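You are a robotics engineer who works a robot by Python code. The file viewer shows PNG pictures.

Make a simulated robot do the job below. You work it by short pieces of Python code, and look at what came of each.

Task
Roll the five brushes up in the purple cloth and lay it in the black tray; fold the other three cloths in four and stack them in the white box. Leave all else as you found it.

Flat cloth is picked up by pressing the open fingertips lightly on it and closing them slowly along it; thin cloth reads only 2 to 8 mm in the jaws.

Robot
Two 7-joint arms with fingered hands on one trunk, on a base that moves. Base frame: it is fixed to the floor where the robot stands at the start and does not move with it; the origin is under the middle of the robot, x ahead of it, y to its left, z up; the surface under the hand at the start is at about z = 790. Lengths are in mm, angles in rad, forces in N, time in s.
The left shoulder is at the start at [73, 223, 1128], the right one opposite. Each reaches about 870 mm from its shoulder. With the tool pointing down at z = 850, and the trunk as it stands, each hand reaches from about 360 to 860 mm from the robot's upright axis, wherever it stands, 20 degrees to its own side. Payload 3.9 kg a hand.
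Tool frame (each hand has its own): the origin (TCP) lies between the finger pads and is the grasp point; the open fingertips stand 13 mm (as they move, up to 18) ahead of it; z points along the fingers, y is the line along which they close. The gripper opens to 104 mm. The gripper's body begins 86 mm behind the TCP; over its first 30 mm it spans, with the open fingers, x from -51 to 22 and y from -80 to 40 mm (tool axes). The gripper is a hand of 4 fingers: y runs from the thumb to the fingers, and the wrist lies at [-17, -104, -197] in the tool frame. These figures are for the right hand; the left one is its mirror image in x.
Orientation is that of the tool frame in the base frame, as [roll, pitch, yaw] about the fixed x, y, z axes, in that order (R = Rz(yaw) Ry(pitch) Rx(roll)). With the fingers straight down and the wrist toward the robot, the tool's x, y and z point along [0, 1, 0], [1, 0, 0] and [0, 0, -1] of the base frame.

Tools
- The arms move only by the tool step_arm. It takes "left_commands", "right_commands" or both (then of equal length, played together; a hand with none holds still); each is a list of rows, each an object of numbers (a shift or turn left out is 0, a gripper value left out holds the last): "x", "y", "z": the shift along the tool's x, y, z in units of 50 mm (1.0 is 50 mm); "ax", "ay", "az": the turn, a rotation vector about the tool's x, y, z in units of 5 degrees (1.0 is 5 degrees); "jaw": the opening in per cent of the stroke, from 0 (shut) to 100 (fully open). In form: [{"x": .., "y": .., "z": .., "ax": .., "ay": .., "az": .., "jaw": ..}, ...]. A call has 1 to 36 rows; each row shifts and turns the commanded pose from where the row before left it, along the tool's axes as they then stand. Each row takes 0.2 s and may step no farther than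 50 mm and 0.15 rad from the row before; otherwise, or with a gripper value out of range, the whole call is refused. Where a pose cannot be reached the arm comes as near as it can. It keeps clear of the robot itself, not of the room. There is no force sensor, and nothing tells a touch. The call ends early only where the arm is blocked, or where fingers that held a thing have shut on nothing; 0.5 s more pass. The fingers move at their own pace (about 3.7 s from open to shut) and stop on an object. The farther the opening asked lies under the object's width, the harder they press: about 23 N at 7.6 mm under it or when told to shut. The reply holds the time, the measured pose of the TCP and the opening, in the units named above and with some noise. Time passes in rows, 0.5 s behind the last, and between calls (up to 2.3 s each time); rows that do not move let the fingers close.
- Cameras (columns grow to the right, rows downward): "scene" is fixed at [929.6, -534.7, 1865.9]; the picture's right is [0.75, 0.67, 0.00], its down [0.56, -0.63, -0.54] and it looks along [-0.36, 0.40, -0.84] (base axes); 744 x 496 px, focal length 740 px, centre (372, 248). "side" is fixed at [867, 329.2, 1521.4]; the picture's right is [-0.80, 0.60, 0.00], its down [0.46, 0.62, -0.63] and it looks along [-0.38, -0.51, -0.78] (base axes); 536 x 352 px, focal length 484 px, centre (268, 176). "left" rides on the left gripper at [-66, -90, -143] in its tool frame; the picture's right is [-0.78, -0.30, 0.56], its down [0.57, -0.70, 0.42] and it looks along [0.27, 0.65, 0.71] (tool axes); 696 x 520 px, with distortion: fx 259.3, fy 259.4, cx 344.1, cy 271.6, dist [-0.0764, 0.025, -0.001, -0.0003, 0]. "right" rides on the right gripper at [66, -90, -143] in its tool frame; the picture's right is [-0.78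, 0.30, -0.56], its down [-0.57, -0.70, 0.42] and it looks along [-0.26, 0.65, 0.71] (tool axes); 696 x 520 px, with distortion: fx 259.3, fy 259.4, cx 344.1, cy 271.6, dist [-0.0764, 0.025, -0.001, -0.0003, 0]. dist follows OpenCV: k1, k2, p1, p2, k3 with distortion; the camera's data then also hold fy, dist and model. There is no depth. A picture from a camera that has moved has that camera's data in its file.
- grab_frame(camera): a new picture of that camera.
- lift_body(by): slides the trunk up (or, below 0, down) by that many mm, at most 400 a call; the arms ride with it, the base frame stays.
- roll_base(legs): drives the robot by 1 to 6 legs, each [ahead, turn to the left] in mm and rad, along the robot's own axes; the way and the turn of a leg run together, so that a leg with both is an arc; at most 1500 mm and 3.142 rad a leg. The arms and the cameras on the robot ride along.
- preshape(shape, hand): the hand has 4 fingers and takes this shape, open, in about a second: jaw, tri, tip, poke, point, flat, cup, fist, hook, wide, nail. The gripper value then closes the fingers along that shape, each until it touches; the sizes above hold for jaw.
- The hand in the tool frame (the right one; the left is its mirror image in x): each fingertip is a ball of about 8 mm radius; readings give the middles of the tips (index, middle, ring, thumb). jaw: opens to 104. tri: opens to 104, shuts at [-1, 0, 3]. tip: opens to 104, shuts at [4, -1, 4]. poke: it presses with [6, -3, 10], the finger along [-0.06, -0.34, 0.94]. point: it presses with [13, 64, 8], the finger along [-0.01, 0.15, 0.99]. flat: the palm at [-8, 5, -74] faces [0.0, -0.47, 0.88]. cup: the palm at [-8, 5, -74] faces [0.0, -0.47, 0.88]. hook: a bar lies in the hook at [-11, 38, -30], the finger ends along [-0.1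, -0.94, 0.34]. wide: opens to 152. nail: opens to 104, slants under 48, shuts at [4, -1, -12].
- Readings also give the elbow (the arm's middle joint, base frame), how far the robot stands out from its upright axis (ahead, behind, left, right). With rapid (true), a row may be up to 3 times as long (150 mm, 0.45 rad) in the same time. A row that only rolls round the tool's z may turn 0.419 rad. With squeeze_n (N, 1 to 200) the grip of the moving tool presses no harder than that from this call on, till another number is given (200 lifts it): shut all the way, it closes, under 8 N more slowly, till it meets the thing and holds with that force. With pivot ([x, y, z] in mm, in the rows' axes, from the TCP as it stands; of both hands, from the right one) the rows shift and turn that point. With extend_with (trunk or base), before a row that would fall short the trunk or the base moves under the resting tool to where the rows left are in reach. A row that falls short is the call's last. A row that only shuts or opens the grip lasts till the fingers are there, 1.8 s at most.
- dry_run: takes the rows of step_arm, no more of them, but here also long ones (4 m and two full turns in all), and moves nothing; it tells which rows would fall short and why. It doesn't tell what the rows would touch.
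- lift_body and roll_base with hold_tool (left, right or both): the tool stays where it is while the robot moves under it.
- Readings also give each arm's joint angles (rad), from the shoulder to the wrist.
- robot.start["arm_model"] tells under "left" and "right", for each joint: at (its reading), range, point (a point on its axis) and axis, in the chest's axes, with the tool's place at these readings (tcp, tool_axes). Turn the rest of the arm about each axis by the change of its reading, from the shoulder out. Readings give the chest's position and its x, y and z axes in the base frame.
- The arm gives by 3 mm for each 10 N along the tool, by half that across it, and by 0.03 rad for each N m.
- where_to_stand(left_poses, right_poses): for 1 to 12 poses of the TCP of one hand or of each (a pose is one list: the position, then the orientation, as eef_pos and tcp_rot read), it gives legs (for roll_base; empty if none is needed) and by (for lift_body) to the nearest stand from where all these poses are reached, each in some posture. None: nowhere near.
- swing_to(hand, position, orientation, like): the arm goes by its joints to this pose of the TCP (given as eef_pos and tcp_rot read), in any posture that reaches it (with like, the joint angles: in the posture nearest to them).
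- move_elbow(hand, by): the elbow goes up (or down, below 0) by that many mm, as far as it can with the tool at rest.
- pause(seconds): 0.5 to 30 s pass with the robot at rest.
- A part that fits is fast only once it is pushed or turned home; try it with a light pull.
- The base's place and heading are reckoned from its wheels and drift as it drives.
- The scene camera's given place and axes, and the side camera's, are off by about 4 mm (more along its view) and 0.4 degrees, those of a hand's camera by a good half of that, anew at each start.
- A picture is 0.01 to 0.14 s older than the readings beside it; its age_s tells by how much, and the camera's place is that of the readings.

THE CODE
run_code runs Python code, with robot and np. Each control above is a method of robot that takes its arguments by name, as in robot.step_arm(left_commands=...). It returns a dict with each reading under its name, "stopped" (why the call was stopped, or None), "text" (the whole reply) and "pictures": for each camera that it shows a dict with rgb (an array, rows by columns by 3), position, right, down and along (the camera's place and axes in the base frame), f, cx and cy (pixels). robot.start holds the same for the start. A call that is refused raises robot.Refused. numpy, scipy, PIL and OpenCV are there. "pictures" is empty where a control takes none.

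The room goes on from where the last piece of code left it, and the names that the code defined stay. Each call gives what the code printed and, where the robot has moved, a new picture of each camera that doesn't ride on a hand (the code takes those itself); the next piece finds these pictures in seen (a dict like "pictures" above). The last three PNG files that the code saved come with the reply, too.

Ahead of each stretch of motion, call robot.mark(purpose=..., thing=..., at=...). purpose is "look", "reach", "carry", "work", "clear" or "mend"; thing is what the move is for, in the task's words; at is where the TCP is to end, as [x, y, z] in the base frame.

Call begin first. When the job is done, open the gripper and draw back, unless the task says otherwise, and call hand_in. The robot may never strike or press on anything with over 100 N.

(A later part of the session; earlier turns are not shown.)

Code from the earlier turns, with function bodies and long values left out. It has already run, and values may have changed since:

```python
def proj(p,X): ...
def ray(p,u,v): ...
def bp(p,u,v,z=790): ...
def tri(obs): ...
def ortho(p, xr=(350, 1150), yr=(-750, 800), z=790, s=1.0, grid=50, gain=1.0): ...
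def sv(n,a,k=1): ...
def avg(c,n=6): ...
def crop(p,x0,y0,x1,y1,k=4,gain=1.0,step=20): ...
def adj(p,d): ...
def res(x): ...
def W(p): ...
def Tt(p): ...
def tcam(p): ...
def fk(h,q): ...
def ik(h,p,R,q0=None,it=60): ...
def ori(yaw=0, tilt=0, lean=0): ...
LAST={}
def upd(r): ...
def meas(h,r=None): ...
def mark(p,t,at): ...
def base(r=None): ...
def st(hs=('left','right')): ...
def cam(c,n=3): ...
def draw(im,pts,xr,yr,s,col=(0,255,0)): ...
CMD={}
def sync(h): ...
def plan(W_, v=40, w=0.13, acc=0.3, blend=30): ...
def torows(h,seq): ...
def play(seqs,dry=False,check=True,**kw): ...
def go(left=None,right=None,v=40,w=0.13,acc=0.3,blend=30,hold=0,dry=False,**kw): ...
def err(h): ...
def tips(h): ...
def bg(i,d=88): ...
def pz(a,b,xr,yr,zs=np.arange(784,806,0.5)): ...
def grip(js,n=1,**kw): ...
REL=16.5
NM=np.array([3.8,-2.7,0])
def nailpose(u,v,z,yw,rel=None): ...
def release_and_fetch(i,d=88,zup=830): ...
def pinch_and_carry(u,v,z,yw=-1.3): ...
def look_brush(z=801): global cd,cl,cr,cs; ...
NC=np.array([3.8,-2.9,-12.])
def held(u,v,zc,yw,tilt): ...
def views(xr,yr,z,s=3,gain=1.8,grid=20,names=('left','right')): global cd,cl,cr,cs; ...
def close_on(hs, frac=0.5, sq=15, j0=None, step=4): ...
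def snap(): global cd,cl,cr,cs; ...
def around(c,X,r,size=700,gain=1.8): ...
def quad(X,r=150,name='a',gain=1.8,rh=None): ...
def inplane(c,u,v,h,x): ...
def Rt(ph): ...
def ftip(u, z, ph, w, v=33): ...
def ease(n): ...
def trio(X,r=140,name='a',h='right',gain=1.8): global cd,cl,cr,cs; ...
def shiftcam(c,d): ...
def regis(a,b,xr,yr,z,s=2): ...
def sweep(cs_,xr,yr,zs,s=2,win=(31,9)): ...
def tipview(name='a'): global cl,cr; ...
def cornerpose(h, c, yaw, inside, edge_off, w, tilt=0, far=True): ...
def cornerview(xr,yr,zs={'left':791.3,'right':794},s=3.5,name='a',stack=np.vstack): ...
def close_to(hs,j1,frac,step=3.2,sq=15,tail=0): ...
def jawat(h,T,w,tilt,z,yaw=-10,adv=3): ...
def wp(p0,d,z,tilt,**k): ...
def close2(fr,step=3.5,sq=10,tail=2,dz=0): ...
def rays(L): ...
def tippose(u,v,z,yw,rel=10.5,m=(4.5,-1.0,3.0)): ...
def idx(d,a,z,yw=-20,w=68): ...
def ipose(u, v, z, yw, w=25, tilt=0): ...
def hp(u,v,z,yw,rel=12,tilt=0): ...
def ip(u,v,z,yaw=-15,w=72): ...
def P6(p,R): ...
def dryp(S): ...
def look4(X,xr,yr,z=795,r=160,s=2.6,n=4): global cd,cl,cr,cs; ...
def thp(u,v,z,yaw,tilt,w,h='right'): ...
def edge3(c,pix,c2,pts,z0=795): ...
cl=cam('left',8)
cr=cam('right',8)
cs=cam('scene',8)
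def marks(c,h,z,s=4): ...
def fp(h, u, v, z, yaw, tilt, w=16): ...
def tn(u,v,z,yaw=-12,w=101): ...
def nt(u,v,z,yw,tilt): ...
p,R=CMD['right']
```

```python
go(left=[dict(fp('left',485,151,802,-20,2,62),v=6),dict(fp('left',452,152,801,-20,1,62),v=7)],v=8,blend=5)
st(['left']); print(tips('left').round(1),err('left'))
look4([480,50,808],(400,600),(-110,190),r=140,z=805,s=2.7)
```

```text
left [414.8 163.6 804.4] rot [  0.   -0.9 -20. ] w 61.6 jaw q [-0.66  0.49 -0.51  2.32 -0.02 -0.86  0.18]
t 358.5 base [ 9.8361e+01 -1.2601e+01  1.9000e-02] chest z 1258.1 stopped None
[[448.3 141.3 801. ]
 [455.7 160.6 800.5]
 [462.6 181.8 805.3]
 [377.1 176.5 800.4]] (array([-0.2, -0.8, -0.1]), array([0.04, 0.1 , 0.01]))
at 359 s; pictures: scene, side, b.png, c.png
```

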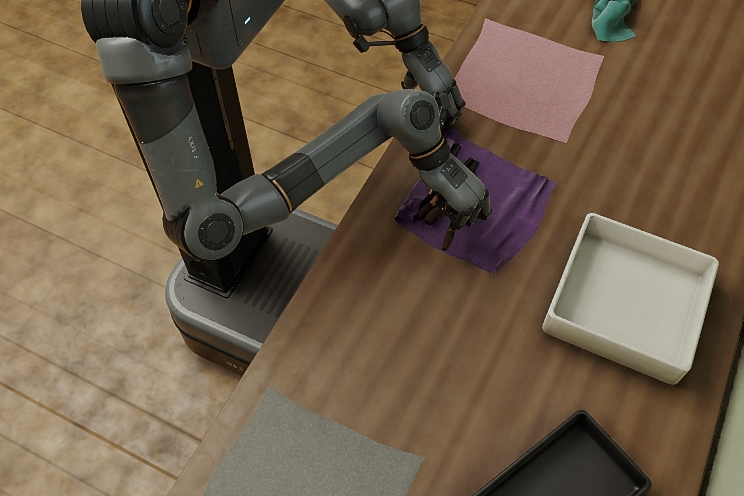

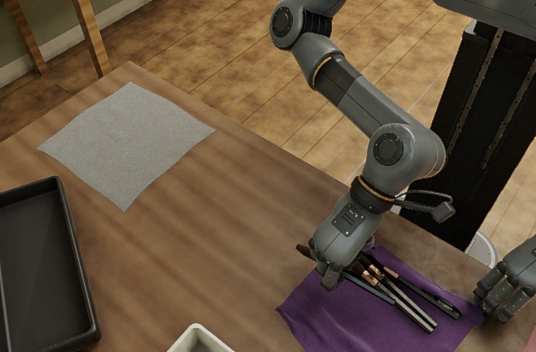

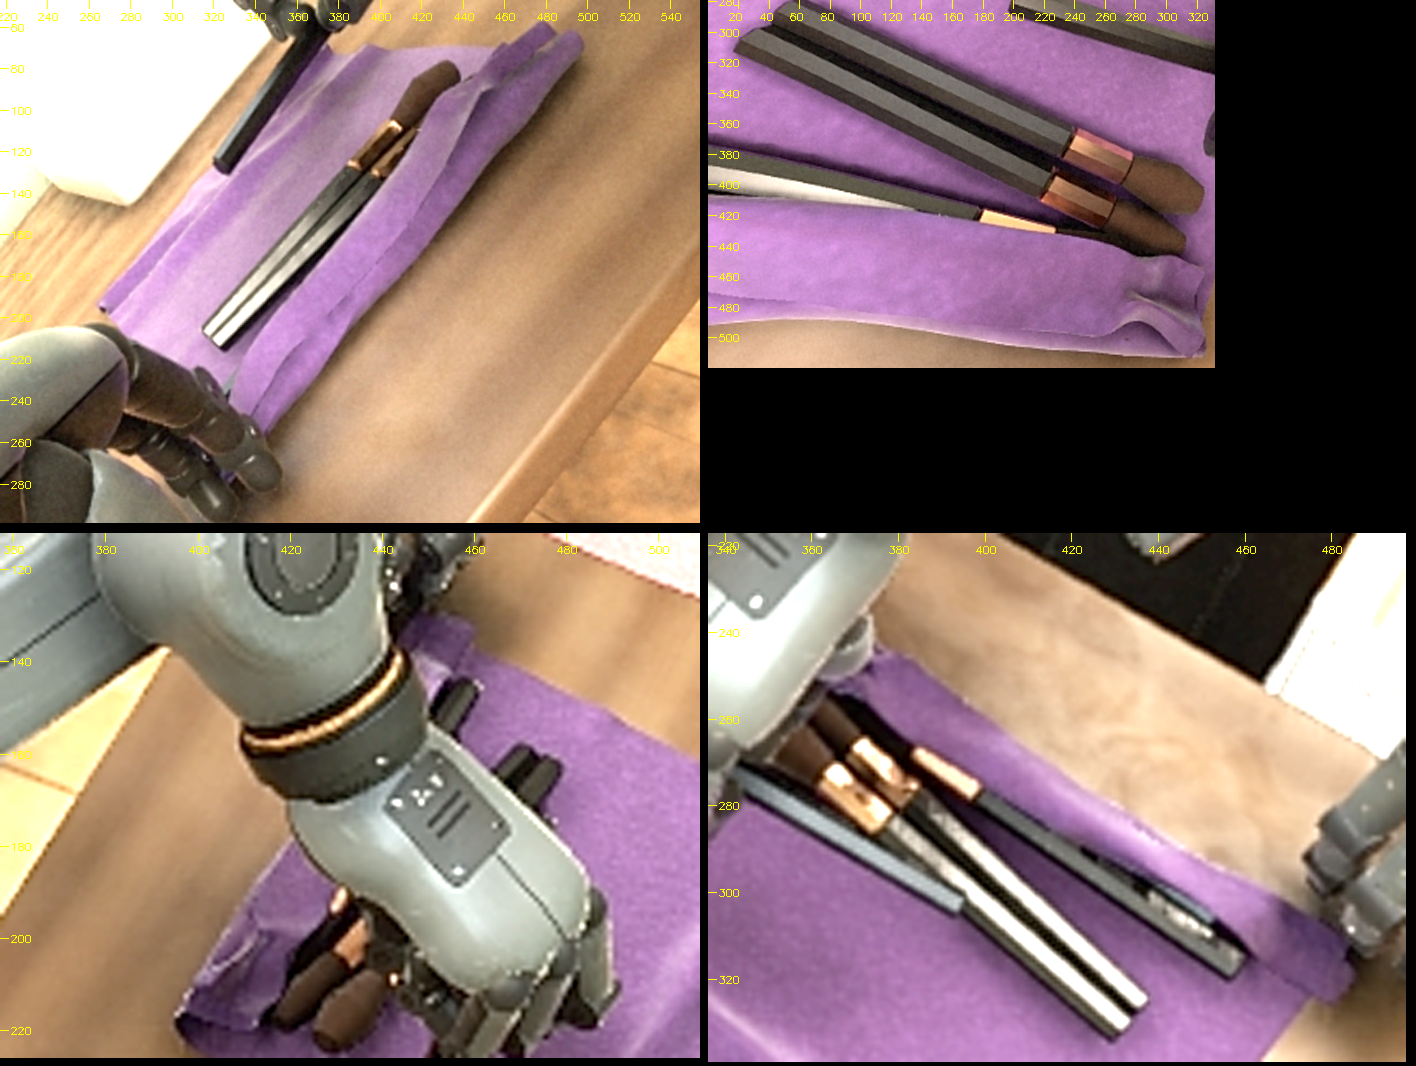

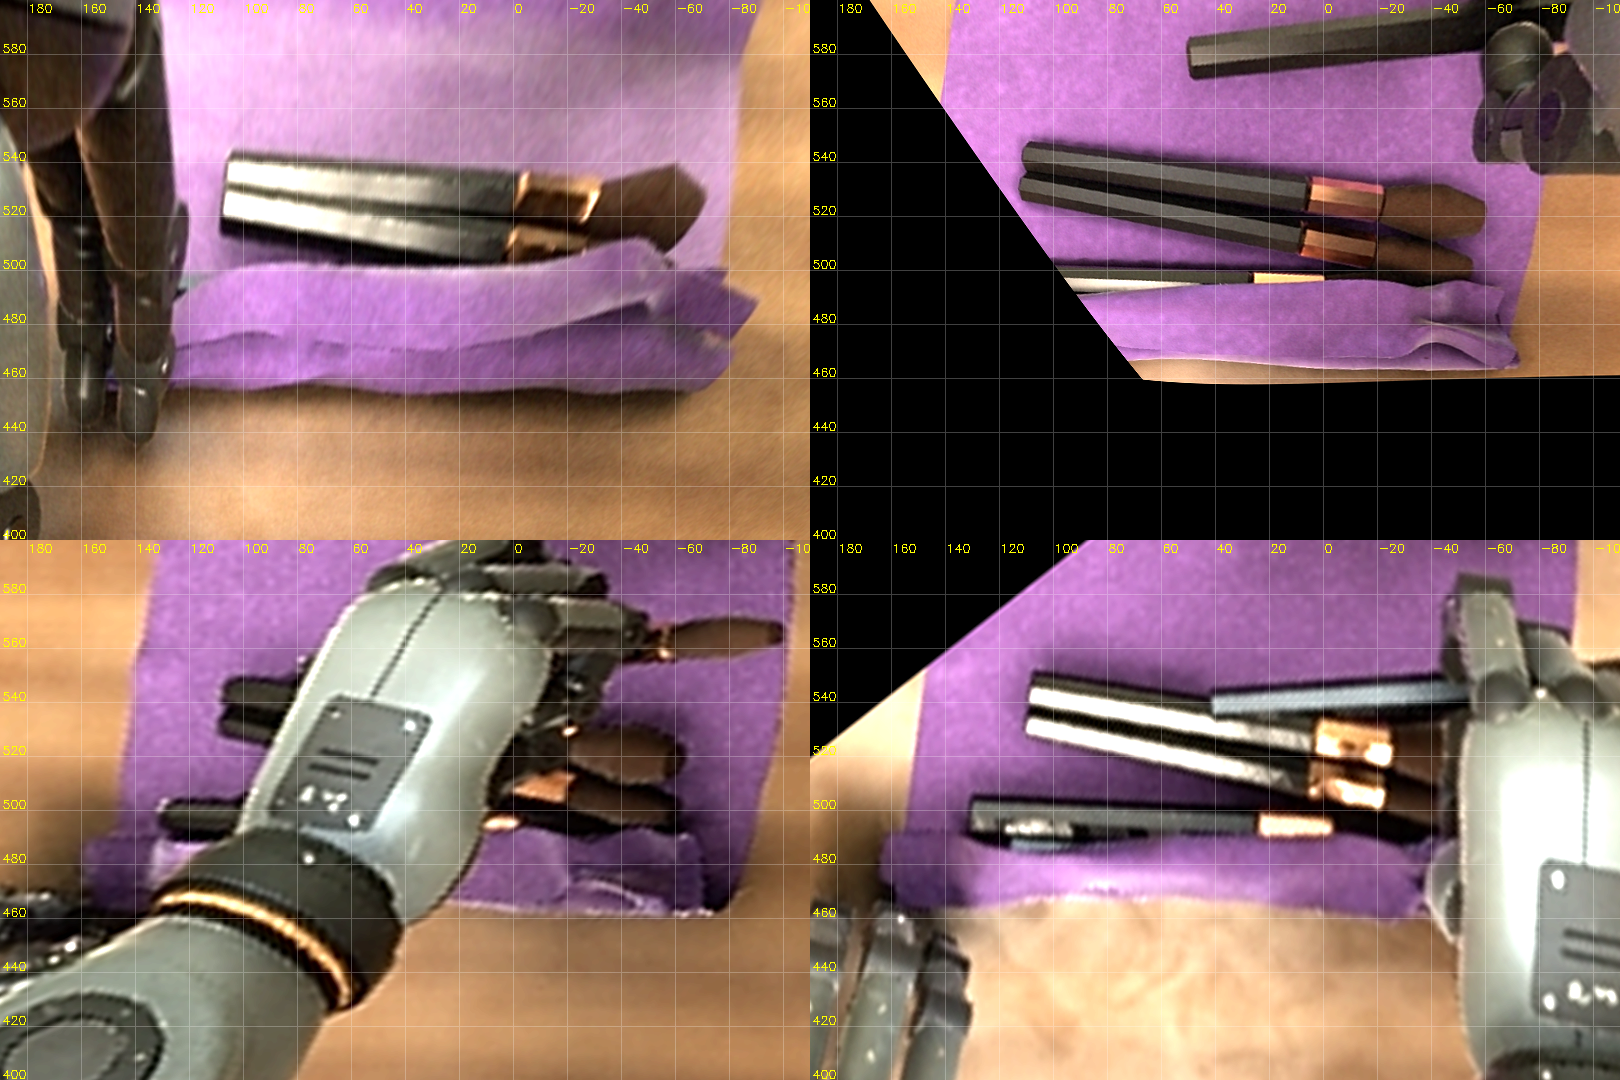

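```python
st()
look4(np.array([510,50,805.]),(400,720),(-130,200))
import inspect
```

```text
left [414.8 163.6 804.4] rot [  0.   -0.9 -20. ] w 61.6 jaw q [-0.66  0.49 -0.51  2.32 -0.02 -0.86  0.18]
right [571.7 -44.7 838.5] rot [  0.   -0.1 -11.4] w 5.7 nail q [ 0.34  0.48 -1.07  1.91 -0.12 -1.5   1.42]
t 358.5 base [ 9.8361e+01 -1.2601e+01  1.9000e-02] chest z 1258.1 stopped None
at 359 s; pictures: b.png, c.png
```

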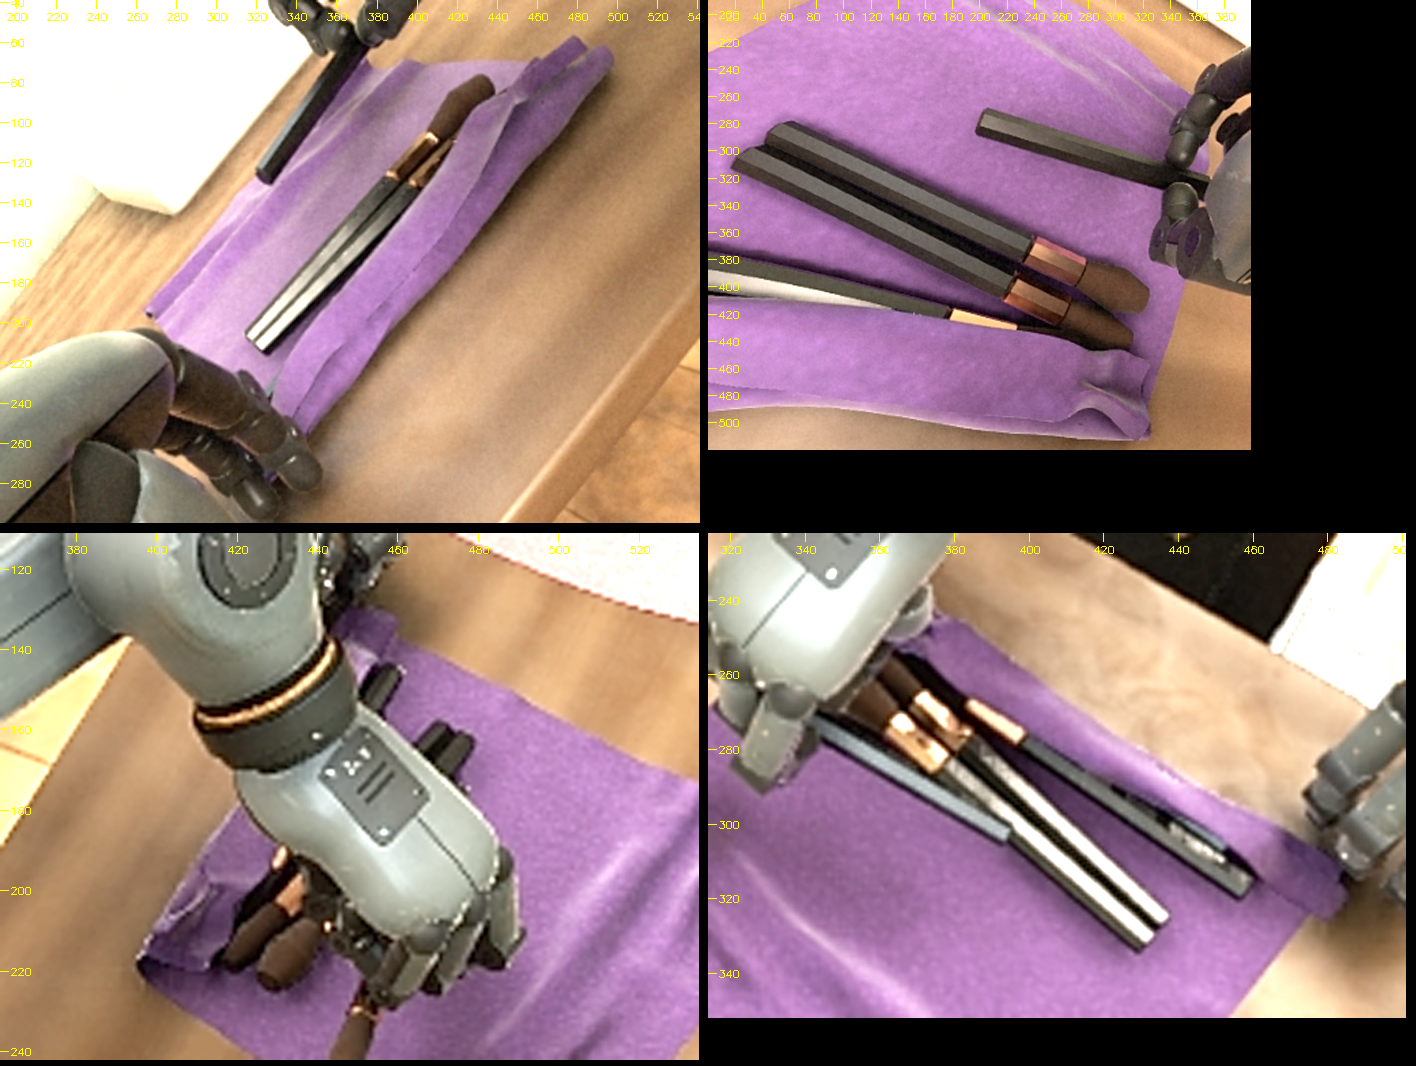

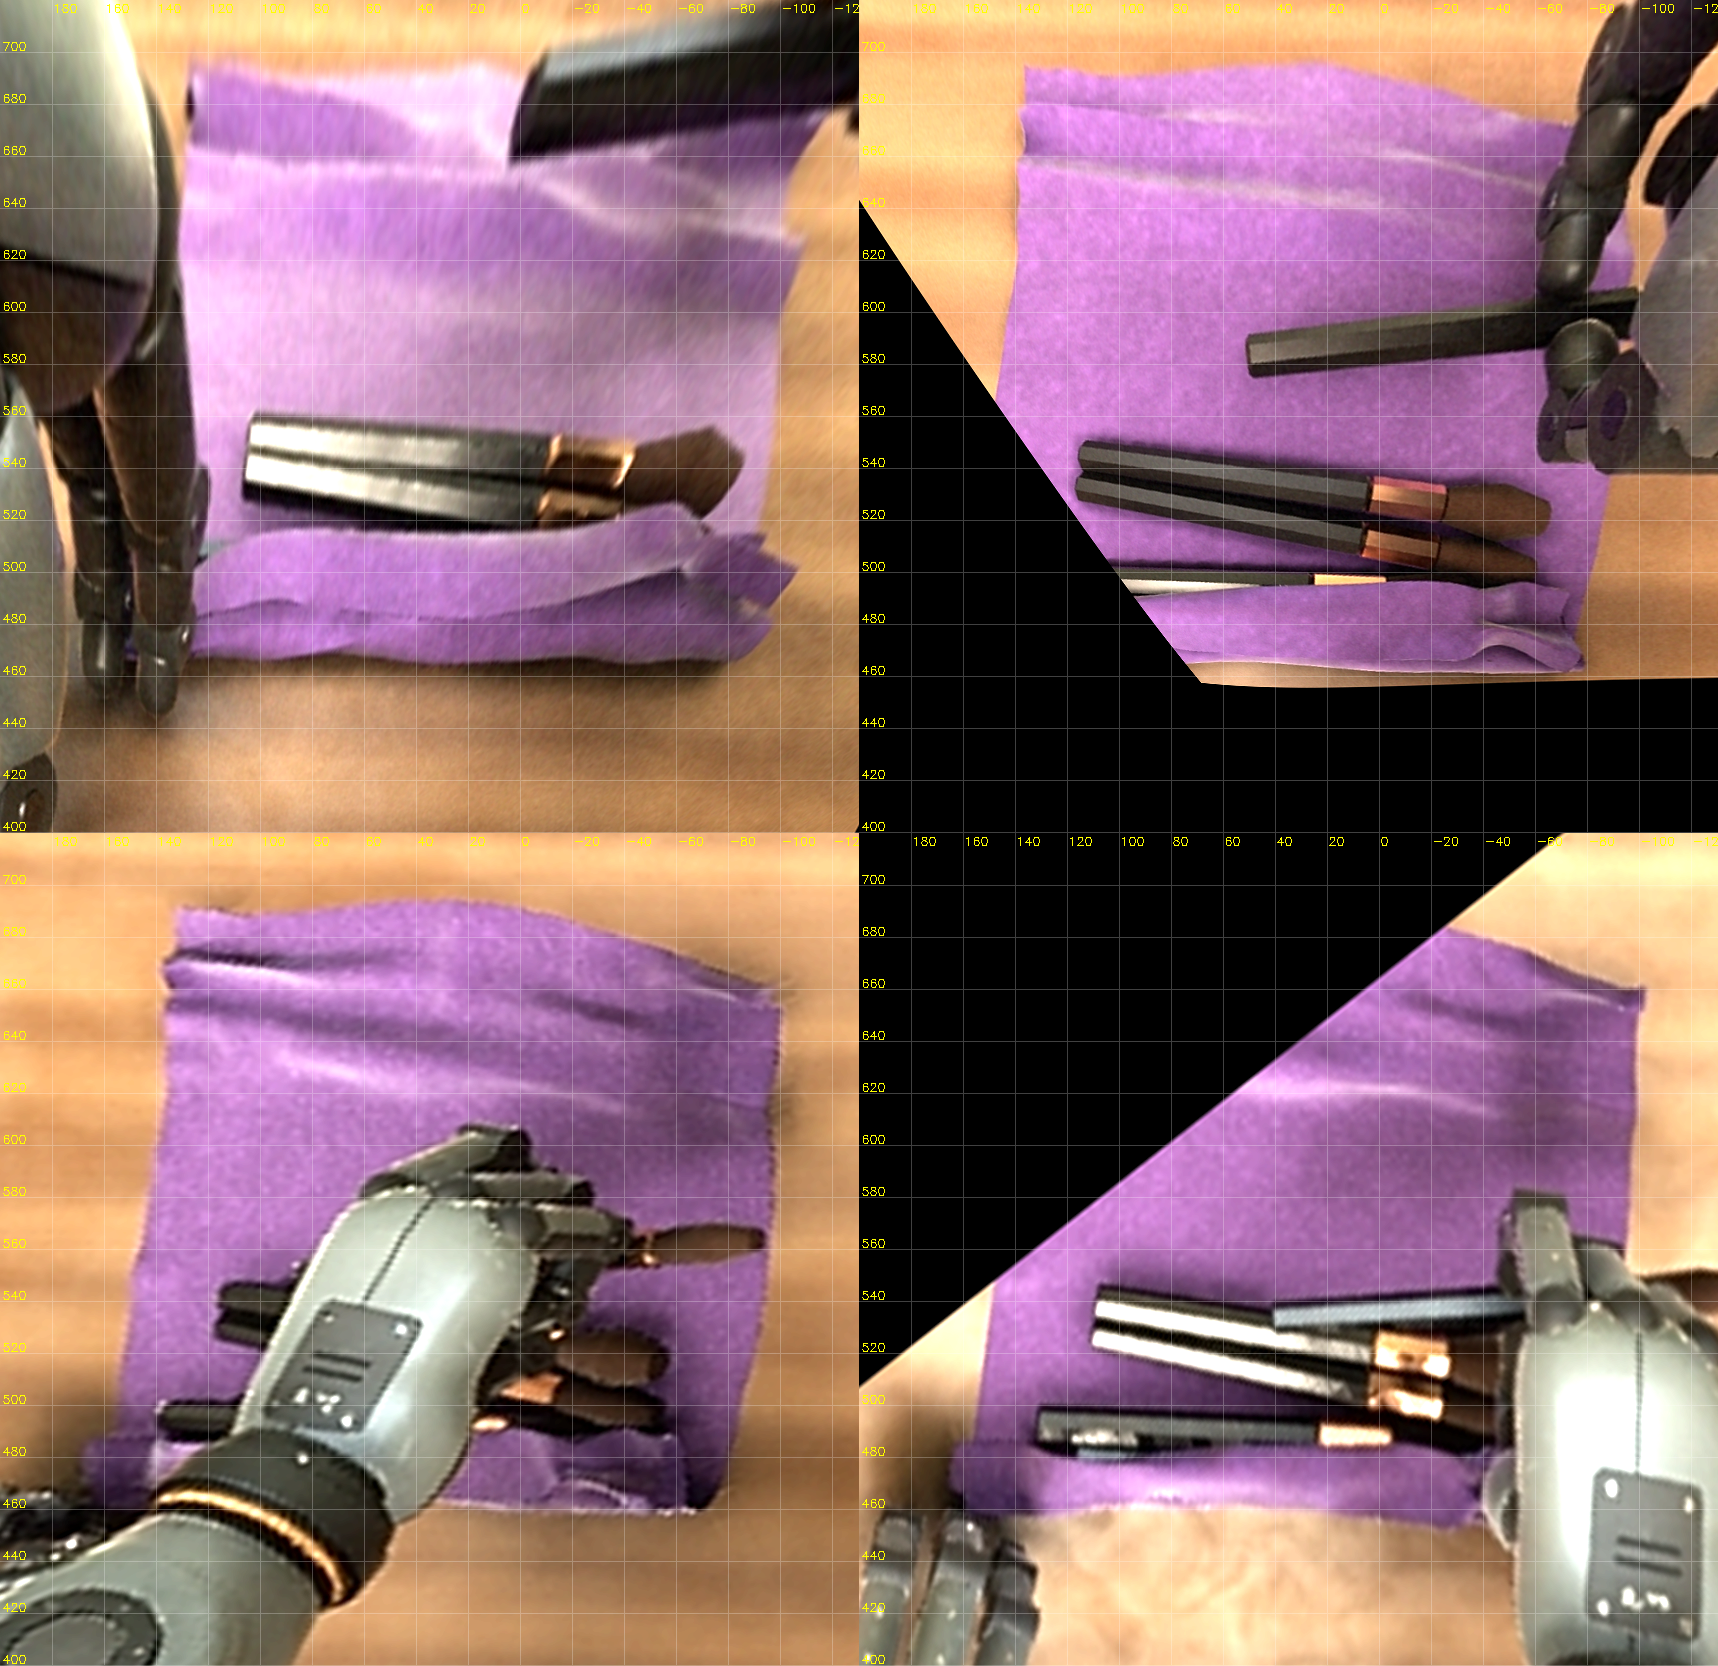

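```python
def lix(u,v,z,yaw=-20,tilt=0,w=104):
    R=ori(yaw,tilt); t=np.array([-12,w/2+7,3.]); return dict(p=np.array([u,v,z],float)-R@t,R=R)
a=lix(562,87,801.3); b=lix(538.5,87,801.3)
print(a['p'],b['p'])
p0,R0=CMD['left']
wps=[dict(p=p0+[0,0,36],R=R0,jaw=75,v=25),dict(p=a['p']+[-10,0,40],R=a['R'],jaw=100,v=30),dict(**a,jaw=100,v=15,r=3)]
print(dryp({'left':[(w['p'],w['R']) for w in wps]+[(b['p'],b['R'])]}))
print(tips('left'))
```

```text
[510.66237709 118.45549991 804.3       ] [487.16237709 118.45549991 804.3       ]
every row is in reach
{'stopped': None, 'text': 'every row is in reach\nleft fingertips at the last pose, as now bent (base frame): [[477.0, 229.0, 800.0], [478.0, 250.0, 800.0], [480.0, 272.0, 804.0], [399.0, 246.0, 801.0]]', 'every row is in reach': '', 'left fingertips at the last pose, as now bent (base frame)': [[477.0, 229.0, 800.0], [478.0, 250.0, 800.0], [480.0, 272.0, 804.0], [399.0, 246.0, 801.0]], 'pictures': {}}
[[448.33596459 141.337989   801.0101343 ]
 [455.6662708  160.59211393 800.51487269]
 [462.56031809 181.81385655 805.30337477]
 [377.06781724 176.51613488 800.37829165]]
at 359 s; pictures: scene, side
```

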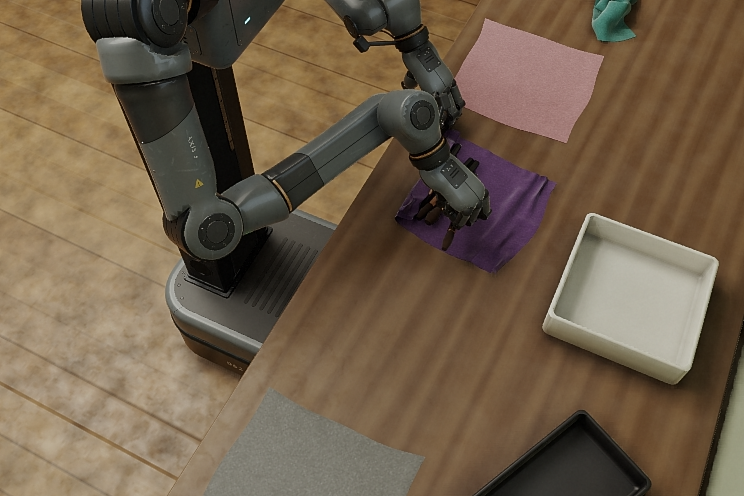

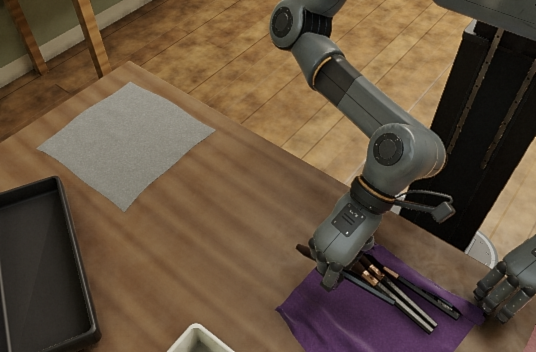

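```python
a=lix(562,87,802); b=lix(538.5,87,802)
mark('work','five brushes',b['p'])
p0,R0=CMD['left']
wps=[dict(p=p0+[0,0,36],R=R0,jaw=75,v=25),dict(p=a['p']+[-5,0,38],R=a['R'],jaw=100,v=25),dict(**a,jaw=100,v=12,r=3),dict(**b,jaw=100,v=4,r=1)]
go(left=wps,hold=1)
st(); print(tips('left'))
look4(np.array([510,50,805.]),(400,720),(-130,200))
```

```text
left [500.9 133.6 804. ] rot [  0.    0.1 -20.1] w 103.8 jaw q [-0.23  0.61 -0.54  2.16  0.42 -0.95 -0.07]
right [571.5 -44.7 838.6] rot [0.3 0.9 8.6] w 6.4 nail q [ 0.33  0.48 -1.07  1.91 -0.12 -1.5   1.42]
t 362.0 base [ 9.8361e+01 -1.2601e+01  1.9000e-02] chest z 1258.6 stopped None
[[538.1579881   85.84531421 802.12338806]
 [554.47431415 103.35080362 801.74214712]
 [569.32369752 120.26127628 803.84968784]
 [454.17764653 172.89774726 801.84747335]]
at 362 s; pictures: scene, side, b.png, c.png
```

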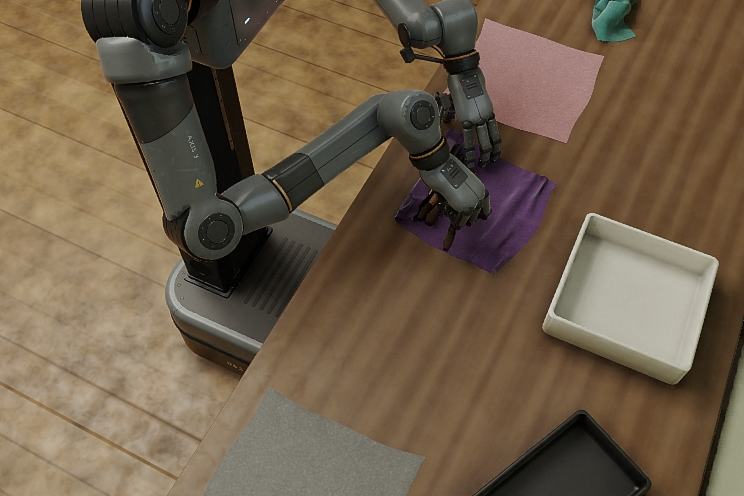

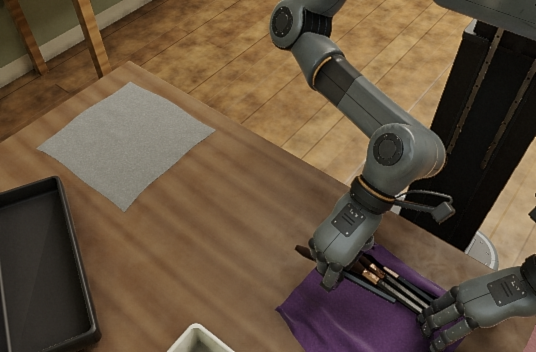

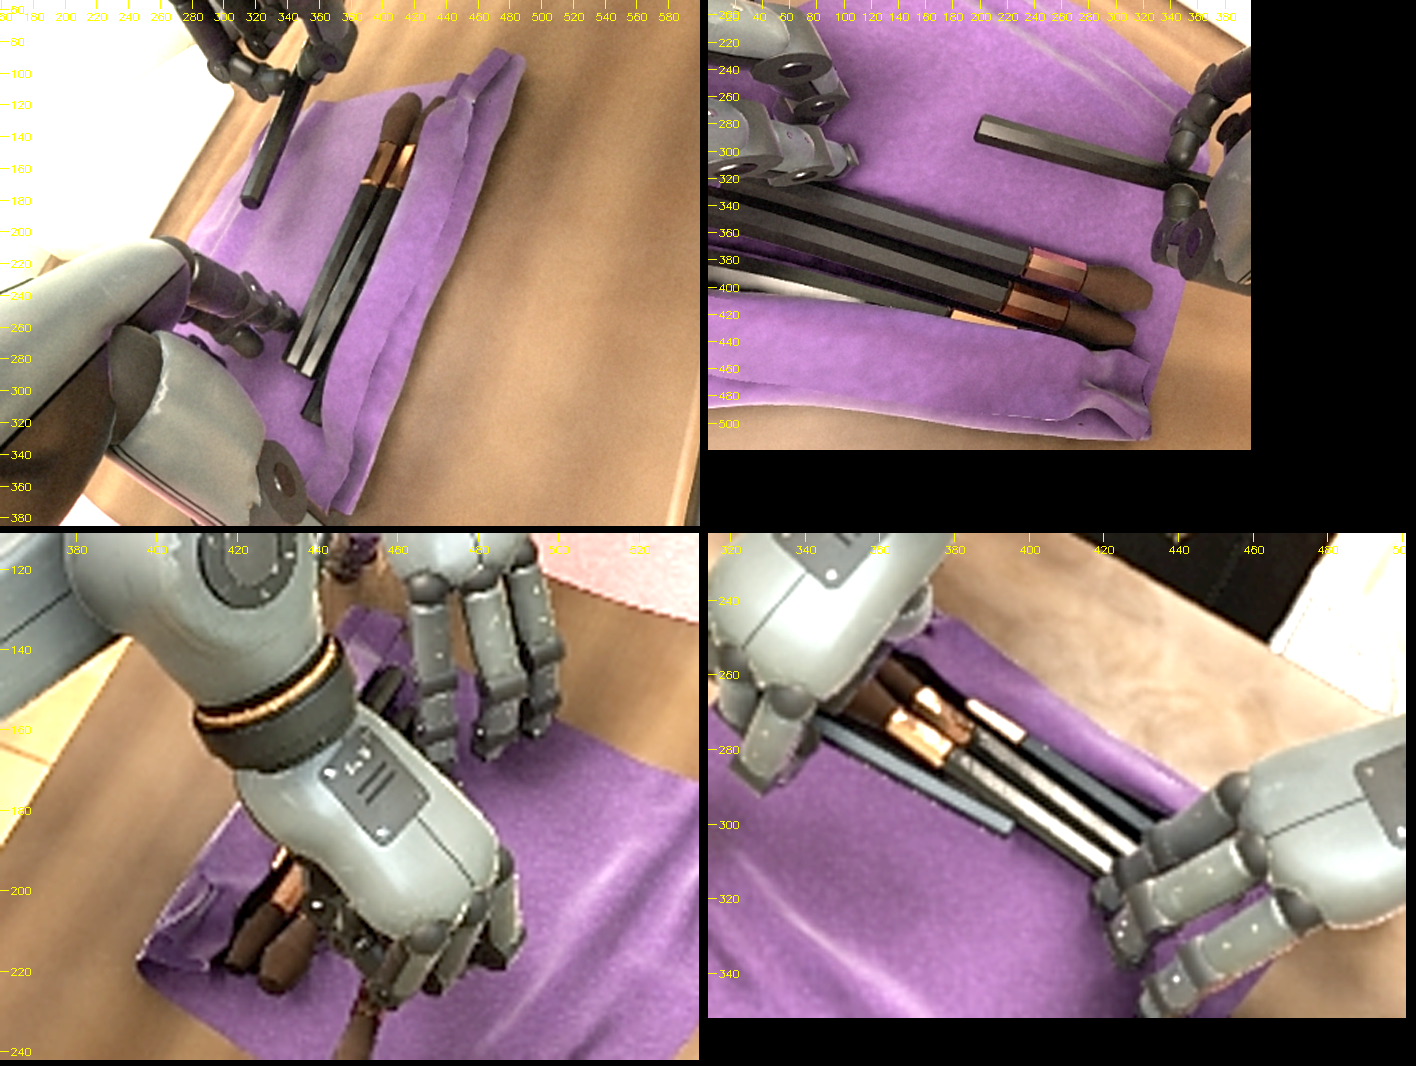

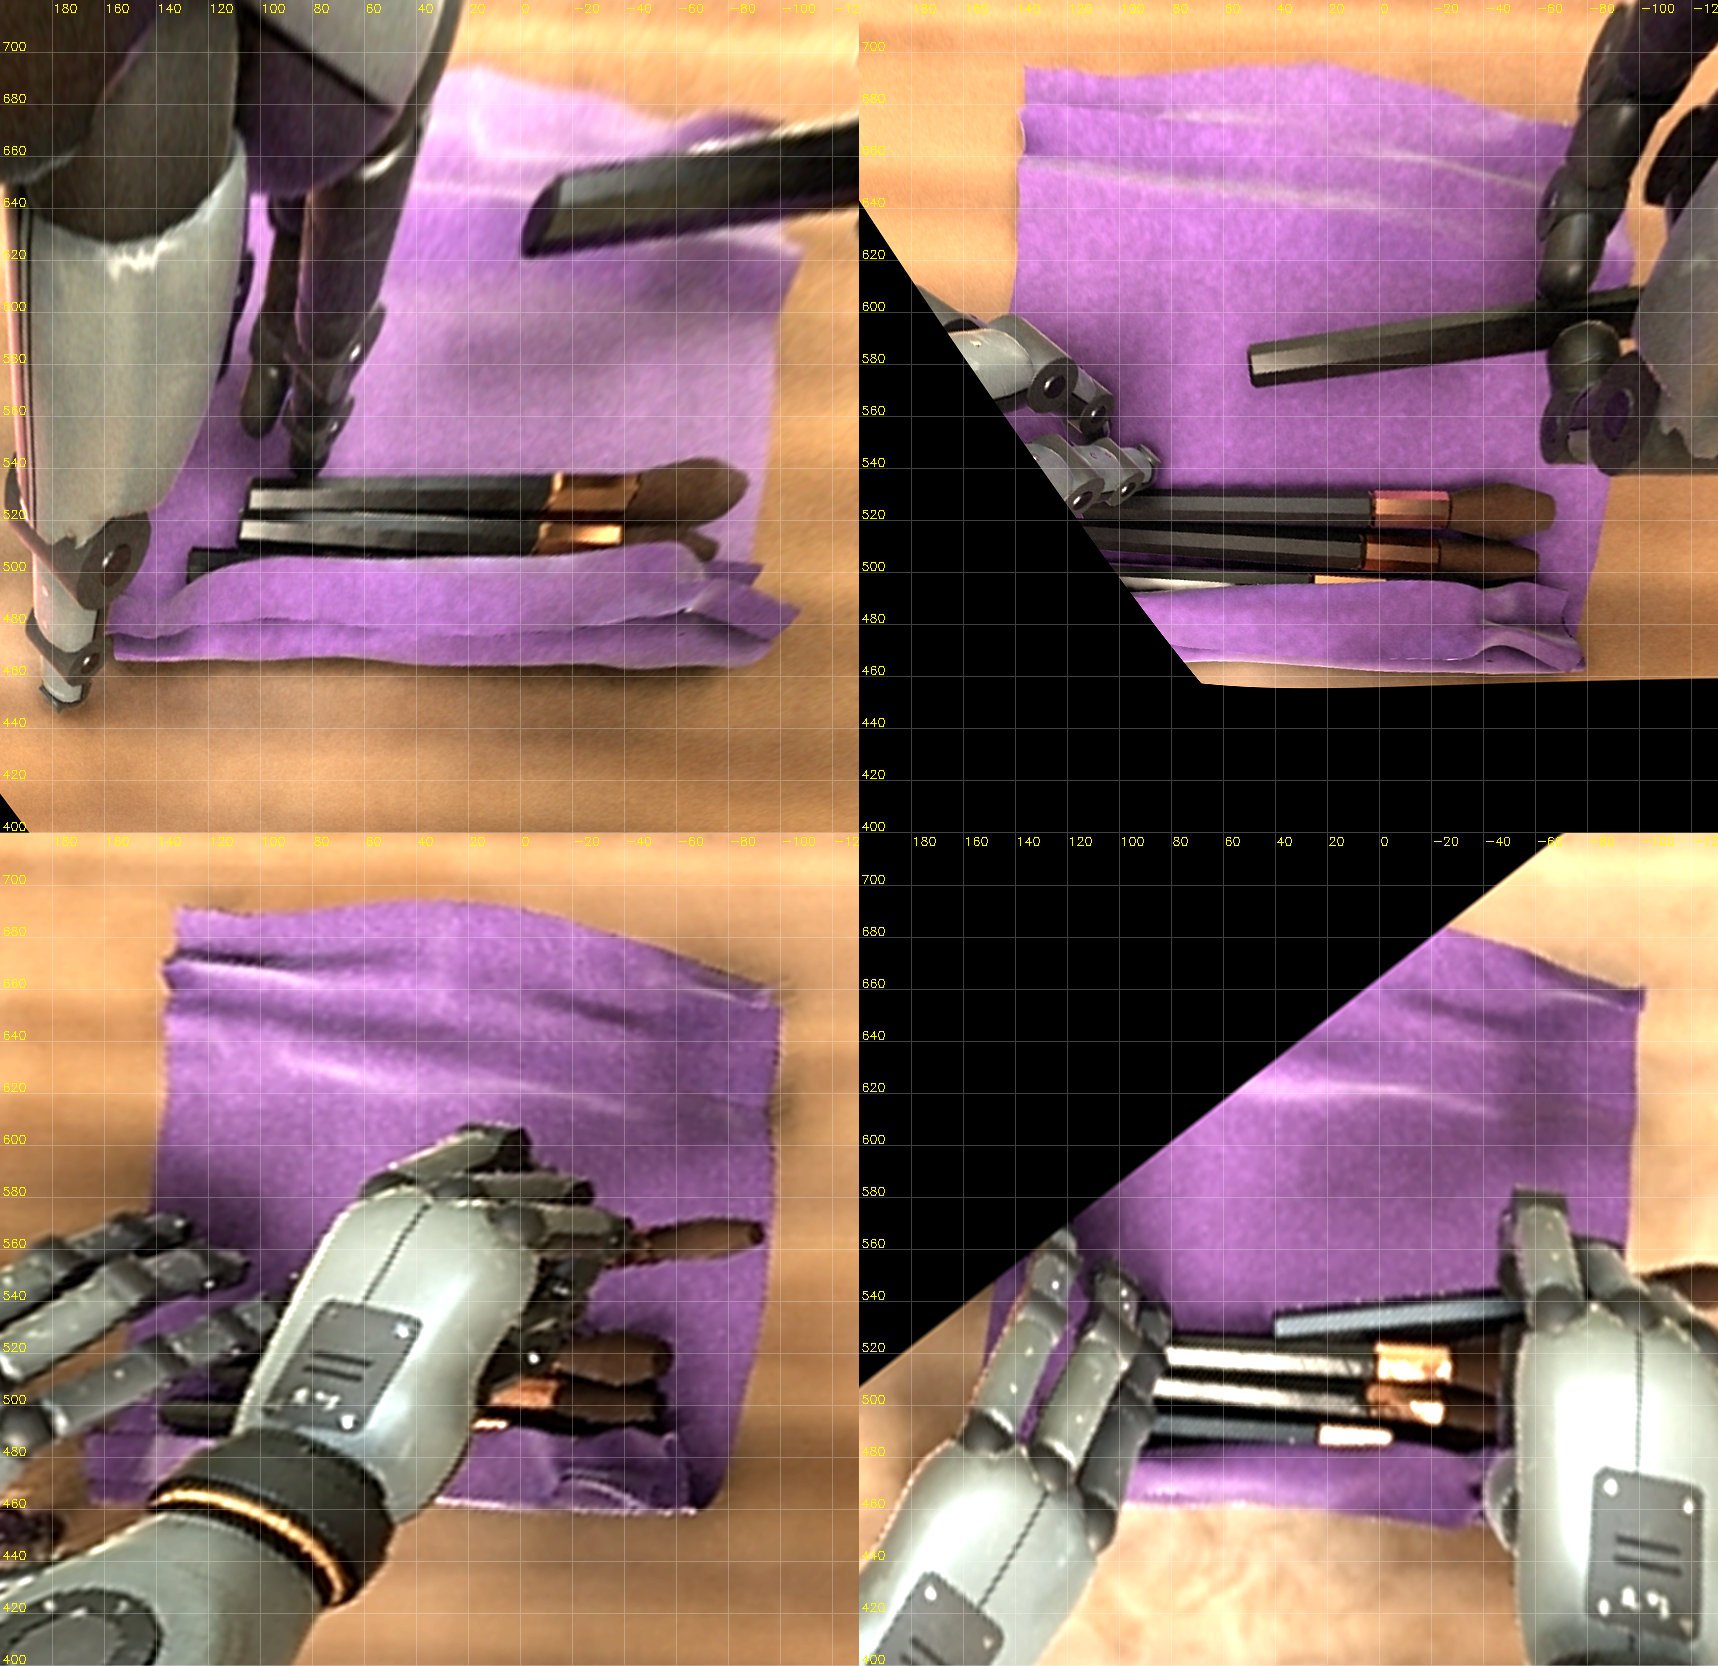

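```python
R0=np.array([[0,1,0],[1,0,0],[0,0,-1.]])
st(); print(REL,NM,NC)
sv('a',np.hstack([ortho(cr,(530,610),(-90,70),827.5,5,gain=2.4,grid=10),ortho(cs,(530,610),(-130,70),827.5,5,gain=2.4,grid=10)]))
sv('b',ortho(cr,(450,550),(-90,130),806,6,gain=2.6,grid=10))
sv('c',ortho(cl,(450,550),(-90,160),806,6,gain=2.6,grid=10))
```

```text
left [500.9 133.6 804. ] rot [  0.   -0.9 -40.1] w 103.8 jaw q [-0.23  0.61 -0.54  2.16  0.42 -0.95 -0.07]
right [571.5 -44.7 838.6] rot [  0.   -0.1 -11.4] w 6.4 nail q [ 0.33  0.48 -1.07  1.91 -0.12 -1.5   1.42]
t 362.0 base [ 9.8361e+01 -1.2601e+01  1.9000e-02] chest z 1258.6 stopped None
16.5 [ 3.8 -2.7  0. ] [  3.8  -2.9 -12. ]
at 362 s; pictures: a.png, b.png, c.png
```

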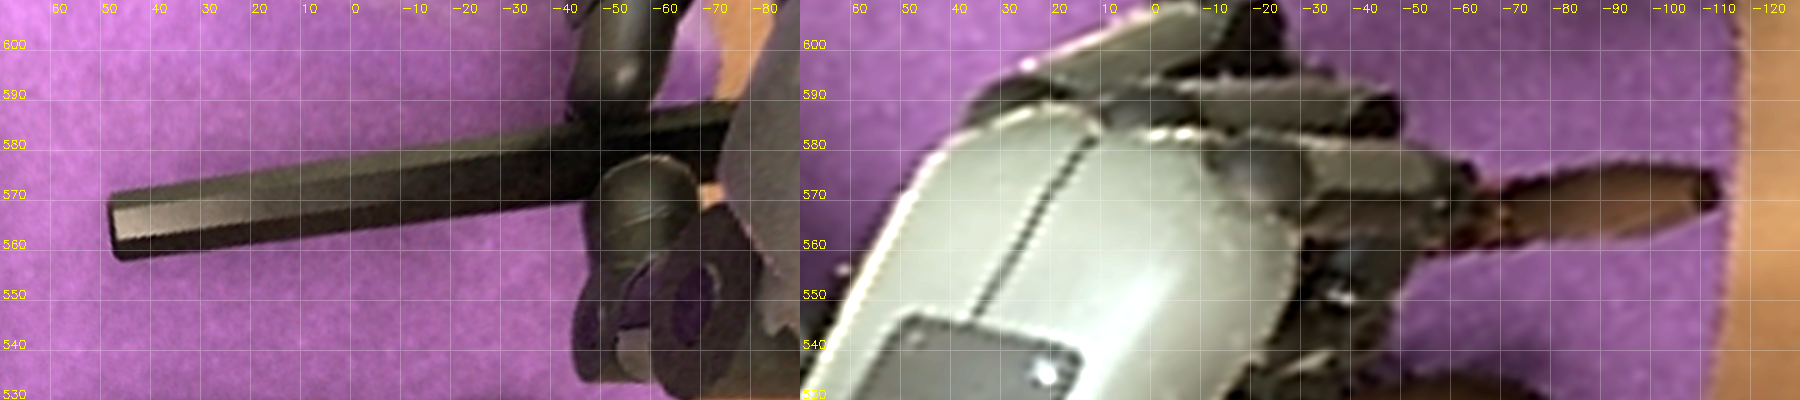

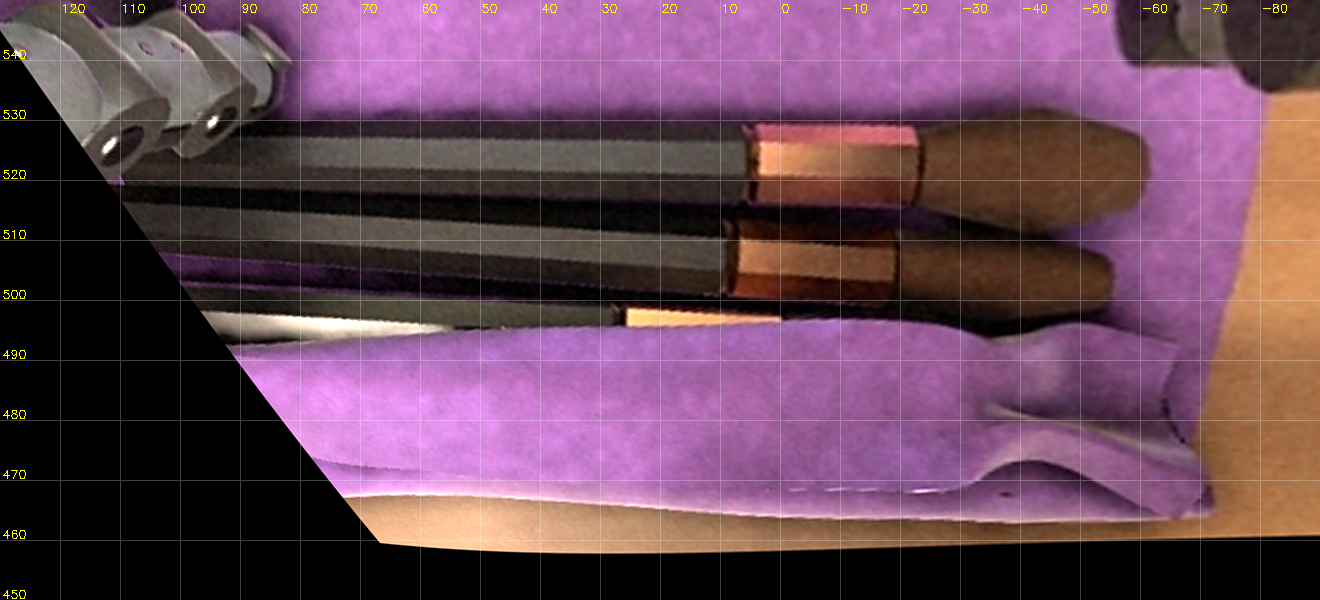

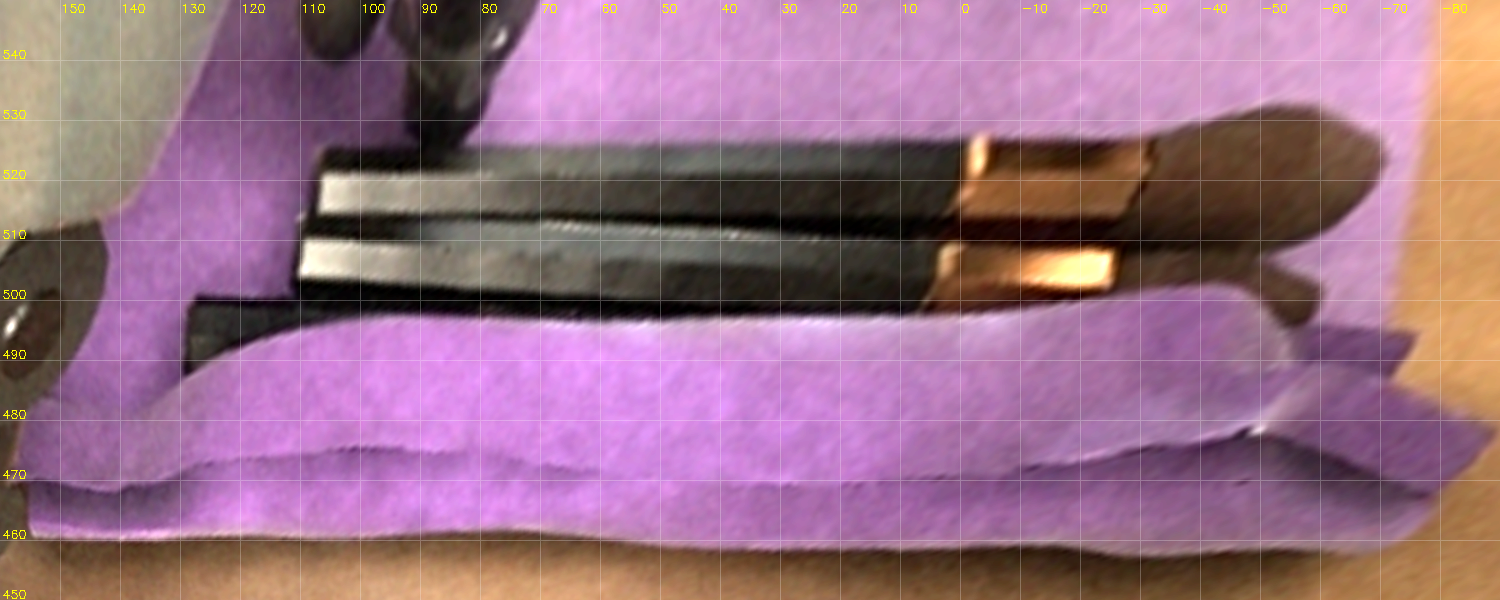

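```python
pL,RL=CMD['left']; pR,RR=CMD['right']
tg=held(502,42,826,-6,-8)
mark('carry','five brushes',tg['p'])
L=[dict(p=pL+[-3.5,0,0],R=RL,v=3,r=0.5),dict(p=pL+[4,2,3],R=RL,v=8,r=3),dict(p=pL+[6,8,45],R=RL,v=25,r=15),dict(p=np.array([440,250,860.]),R=ori(-20),v=40),dict(p=np.array([410,275,860.]),R=ori(-15),v=30)]
Rr=[dict(p=pR,R=RR),dict(p=pR,R=RR),dict(p=pR,R=RR),dict(p=tg['p']+[12,-15,18],R=tg['R']),dict(p=tg['p']+[0,0,6],R=tg['R'])]
go(left=L,right=Rr,hold=1)
st()
cl=cam('left',4); cr=cam('right',4); cs=cam('scene',4); cd=cam('side',4)
quad(np.array([502,60,815.]),r=130,name='b',gain=2.2)
sv('c',np.vstack([np.hstack([ortho(cr,(450,550),(-70,150),832,4,gain=2.6,grid=10),ortho(cr,(450,550),(-70,150),804,4,gain=2.6,grid=10)]),np.hstack([ortho(cl,(450,550),(-70,150),829,4,gain=2.6,grid=10),ortho(cl,(450,550),(-70,150),801,4,gain=2.6,grid=10)]),np.hstack([ortho(cd,(450,550),(-70,150),832,4,gain=2.6,grid=10),ortho(cd,(450,550),(-70,150),804,4,gain=2.6,grid=10)])]))
```

```text
left [410.1 274.2 860.2] rot [ -0.1  -0.1 -15. ] w 103.8 jaw q [-0.8   0.64 -0.12  2.49  0.38 -0.9   0.09]
right [501.1  36.6 820.6] rot [ -3.    7.2 -22.7] w 6.4 nail q [ 0.33  0.18 -1.18  1.75 -0.15 -1.78  1.61]
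t 364.9 base [ 9.8361e+01 -1.2601e+01  1.9000e-02] chest z 1258.3 stopped None
at 365 s; pictures: scene, side, b.png, c.png
```

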